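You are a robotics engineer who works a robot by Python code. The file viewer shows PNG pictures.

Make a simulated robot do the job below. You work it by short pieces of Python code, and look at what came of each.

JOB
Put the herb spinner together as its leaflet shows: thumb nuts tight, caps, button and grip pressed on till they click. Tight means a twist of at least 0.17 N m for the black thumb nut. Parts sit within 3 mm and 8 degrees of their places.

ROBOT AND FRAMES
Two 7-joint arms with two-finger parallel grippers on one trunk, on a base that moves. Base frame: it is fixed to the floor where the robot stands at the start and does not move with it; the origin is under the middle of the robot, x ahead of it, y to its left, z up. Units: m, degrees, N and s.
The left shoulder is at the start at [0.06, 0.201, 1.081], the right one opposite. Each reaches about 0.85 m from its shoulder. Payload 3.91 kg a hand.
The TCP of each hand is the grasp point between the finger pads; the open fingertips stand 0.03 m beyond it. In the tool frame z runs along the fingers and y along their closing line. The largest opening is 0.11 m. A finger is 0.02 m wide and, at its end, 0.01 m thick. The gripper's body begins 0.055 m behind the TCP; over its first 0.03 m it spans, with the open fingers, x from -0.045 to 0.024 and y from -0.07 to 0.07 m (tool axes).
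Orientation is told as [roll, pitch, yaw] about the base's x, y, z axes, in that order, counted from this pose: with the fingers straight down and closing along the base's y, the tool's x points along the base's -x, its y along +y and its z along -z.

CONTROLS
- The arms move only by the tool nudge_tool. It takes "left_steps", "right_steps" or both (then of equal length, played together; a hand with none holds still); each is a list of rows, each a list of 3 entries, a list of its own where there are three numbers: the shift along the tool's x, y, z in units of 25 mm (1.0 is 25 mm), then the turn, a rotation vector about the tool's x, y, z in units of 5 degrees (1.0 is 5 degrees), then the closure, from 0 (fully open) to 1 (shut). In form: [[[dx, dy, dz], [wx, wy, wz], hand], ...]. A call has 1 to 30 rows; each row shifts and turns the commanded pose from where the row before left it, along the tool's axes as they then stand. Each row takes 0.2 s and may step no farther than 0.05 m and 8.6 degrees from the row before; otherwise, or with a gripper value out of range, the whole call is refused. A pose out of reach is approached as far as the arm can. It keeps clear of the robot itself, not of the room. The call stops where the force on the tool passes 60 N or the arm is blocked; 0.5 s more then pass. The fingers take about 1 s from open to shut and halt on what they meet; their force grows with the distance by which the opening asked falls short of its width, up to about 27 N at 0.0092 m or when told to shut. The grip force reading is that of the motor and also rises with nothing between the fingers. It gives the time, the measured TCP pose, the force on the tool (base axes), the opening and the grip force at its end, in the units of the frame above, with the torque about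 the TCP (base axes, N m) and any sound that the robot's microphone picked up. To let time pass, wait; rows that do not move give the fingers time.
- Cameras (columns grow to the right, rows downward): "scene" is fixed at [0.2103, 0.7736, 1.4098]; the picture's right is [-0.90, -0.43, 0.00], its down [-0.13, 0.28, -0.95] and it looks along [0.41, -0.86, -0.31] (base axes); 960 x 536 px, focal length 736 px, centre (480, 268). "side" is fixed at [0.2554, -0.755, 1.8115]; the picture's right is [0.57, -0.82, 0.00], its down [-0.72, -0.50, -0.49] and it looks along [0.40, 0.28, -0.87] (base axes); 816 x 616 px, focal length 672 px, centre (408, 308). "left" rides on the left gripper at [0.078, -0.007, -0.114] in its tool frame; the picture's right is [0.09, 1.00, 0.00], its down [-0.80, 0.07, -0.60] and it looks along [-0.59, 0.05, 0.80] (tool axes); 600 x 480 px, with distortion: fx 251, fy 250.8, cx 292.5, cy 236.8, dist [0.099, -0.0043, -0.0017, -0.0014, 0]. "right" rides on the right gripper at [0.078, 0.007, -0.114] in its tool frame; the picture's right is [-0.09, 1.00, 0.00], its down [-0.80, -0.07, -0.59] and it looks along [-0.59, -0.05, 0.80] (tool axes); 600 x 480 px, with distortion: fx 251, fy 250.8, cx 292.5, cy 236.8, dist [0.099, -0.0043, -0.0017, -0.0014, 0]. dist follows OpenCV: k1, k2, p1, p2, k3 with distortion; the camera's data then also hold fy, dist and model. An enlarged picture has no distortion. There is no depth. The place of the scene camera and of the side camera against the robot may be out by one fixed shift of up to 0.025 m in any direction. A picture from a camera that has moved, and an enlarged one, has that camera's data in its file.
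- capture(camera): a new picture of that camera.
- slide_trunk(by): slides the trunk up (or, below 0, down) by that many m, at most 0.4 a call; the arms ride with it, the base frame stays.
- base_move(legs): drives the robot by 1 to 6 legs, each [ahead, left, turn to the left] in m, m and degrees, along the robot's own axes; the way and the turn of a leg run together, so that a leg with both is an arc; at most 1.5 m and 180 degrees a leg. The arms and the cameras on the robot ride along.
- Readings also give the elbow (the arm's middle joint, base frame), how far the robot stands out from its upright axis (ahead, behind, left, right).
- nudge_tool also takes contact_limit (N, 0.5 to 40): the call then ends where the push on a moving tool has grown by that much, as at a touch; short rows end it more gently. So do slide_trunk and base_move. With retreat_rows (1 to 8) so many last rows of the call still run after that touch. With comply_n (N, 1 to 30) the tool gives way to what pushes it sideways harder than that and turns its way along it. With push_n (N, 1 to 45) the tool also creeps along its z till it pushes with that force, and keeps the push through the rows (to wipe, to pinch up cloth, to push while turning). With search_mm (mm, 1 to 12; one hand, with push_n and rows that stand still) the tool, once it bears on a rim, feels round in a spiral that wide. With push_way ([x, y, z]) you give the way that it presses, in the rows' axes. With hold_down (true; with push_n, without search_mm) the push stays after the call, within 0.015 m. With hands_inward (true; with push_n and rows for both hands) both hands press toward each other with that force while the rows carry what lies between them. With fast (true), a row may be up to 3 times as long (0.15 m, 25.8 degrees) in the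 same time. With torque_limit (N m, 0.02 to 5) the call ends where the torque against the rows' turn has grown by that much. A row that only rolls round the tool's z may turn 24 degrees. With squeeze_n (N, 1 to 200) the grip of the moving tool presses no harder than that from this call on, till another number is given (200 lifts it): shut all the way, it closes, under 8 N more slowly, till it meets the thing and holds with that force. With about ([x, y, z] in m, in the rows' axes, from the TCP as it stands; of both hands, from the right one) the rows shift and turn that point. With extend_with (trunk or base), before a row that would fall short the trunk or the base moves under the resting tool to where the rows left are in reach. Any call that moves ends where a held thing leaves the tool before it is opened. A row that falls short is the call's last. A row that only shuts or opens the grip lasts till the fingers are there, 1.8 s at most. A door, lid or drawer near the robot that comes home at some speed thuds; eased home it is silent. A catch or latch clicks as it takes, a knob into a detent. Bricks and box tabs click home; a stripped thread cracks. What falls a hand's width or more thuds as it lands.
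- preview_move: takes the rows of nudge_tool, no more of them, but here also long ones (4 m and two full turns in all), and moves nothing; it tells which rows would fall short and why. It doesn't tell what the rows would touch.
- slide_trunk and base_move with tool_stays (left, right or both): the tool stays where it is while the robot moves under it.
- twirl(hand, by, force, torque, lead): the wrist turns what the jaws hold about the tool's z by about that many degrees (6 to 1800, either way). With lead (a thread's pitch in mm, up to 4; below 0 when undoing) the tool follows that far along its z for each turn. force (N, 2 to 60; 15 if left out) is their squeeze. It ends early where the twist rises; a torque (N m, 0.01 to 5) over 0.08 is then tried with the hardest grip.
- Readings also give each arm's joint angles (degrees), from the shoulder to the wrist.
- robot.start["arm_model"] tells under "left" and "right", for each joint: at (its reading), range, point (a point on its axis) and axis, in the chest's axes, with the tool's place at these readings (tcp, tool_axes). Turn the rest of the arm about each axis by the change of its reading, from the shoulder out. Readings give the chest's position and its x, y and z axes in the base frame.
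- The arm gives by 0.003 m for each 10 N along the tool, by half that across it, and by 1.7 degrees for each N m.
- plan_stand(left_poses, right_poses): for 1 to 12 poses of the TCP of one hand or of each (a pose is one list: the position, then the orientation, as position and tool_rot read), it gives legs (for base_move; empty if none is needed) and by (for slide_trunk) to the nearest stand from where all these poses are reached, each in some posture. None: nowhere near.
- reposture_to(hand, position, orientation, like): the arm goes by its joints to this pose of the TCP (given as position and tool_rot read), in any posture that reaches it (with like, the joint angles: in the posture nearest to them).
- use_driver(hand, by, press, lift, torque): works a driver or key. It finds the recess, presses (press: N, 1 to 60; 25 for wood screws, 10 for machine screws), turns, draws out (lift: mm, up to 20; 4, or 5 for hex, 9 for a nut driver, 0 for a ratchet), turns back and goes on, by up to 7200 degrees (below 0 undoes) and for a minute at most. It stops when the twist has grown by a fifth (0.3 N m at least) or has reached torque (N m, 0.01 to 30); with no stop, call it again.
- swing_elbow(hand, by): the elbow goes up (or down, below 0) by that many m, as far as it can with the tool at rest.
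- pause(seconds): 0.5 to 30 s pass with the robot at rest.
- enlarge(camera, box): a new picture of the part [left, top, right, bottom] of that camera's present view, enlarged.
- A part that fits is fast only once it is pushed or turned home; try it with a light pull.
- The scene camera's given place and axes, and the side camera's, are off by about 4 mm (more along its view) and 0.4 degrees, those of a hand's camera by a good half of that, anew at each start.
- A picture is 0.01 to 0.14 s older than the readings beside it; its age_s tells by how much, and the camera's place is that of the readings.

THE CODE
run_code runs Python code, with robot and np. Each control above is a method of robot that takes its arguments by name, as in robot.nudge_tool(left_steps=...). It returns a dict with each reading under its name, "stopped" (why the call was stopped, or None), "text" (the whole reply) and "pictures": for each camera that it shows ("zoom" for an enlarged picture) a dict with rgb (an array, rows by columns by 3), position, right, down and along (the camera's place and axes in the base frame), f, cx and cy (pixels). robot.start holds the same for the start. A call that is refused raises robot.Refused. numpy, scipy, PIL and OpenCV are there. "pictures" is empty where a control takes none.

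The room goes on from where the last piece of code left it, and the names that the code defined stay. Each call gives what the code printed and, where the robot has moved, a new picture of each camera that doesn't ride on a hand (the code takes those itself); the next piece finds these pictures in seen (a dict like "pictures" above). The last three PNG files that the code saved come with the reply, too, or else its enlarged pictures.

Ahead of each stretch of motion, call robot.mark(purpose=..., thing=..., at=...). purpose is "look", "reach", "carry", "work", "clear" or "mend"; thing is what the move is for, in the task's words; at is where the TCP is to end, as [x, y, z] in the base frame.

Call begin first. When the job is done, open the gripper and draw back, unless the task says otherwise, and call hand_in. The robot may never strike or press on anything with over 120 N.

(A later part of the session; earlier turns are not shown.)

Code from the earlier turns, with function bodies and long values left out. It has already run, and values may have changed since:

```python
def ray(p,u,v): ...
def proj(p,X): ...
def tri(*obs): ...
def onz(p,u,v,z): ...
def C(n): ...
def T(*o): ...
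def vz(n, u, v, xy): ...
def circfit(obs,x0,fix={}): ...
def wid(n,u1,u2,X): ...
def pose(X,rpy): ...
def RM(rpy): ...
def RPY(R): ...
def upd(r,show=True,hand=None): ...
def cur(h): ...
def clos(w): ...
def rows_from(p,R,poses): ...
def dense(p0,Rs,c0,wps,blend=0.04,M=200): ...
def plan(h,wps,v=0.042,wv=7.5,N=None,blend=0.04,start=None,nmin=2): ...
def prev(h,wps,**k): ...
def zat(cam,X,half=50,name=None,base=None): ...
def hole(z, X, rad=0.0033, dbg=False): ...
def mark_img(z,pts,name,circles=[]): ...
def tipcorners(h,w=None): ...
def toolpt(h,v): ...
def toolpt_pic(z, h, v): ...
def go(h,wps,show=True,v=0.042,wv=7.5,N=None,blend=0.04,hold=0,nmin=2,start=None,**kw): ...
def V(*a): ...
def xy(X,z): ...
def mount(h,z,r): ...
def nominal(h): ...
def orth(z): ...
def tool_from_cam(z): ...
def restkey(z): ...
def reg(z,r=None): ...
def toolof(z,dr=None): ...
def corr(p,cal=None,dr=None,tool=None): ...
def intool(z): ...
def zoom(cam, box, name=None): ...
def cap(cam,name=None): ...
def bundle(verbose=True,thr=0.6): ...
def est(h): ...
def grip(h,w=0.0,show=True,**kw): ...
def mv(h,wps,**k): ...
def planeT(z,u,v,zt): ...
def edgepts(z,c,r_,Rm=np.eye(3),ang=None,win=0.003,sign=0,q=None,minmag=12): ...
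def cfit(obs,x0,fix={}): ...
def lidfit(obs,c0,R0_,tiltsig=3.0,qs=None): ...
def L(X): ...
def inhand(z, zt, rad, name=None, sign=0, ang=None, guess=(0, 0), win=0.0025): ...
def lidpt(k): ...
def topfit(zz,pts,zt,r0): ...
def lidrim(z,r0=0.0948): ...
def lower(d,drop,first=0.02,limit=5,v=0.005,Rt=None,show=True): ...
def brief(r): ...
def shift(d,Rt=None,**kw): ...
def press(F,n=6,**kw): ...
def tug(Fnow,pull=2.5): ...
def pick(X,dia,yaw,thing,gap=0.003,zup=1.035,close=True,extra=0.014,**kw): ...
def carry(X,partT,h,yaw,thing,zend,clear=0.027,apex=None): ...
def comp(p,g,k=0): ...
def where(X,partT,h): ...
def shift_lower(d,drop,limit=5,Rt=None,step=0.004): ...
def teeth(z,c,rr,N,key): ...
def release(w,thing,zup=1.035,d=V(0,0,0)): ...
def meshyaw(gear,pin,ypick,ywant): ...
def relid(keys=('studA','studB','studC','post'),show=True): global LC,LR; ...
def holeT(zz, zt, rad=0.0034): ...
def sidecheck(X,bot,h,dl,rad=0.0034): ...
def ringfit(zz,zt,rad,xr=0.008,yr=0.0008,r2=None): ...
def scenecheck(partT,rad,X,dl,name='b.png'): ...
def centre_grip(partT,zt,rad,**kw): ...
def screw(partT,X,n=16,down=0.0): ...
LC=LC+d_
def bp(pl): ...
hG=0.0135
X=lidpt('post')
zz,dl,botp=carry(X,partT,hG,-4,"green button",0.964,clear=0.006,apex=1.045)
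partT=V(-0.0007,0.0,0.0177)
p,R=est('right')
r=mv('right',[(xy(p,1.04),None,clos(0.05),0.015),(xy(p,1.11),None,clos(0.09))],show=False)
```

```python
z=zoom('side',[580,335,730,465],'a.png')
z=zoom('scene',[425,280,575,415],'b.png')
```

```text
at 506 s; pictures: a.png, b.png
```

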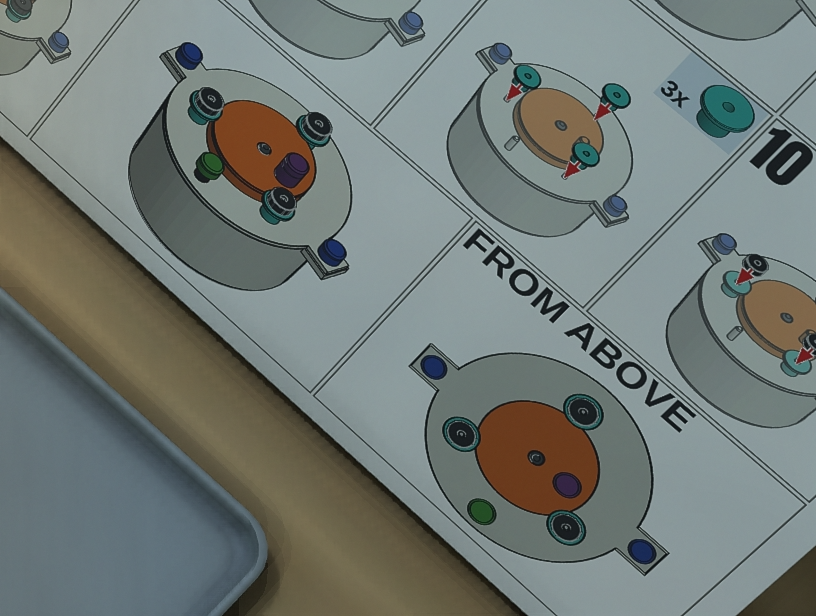

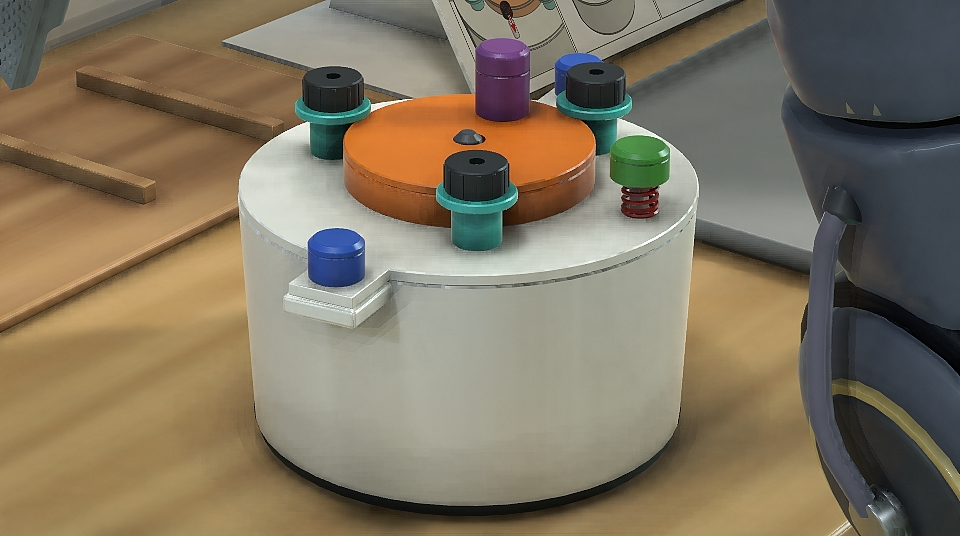

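Request:
hand_in()

```text
Handed in.
```

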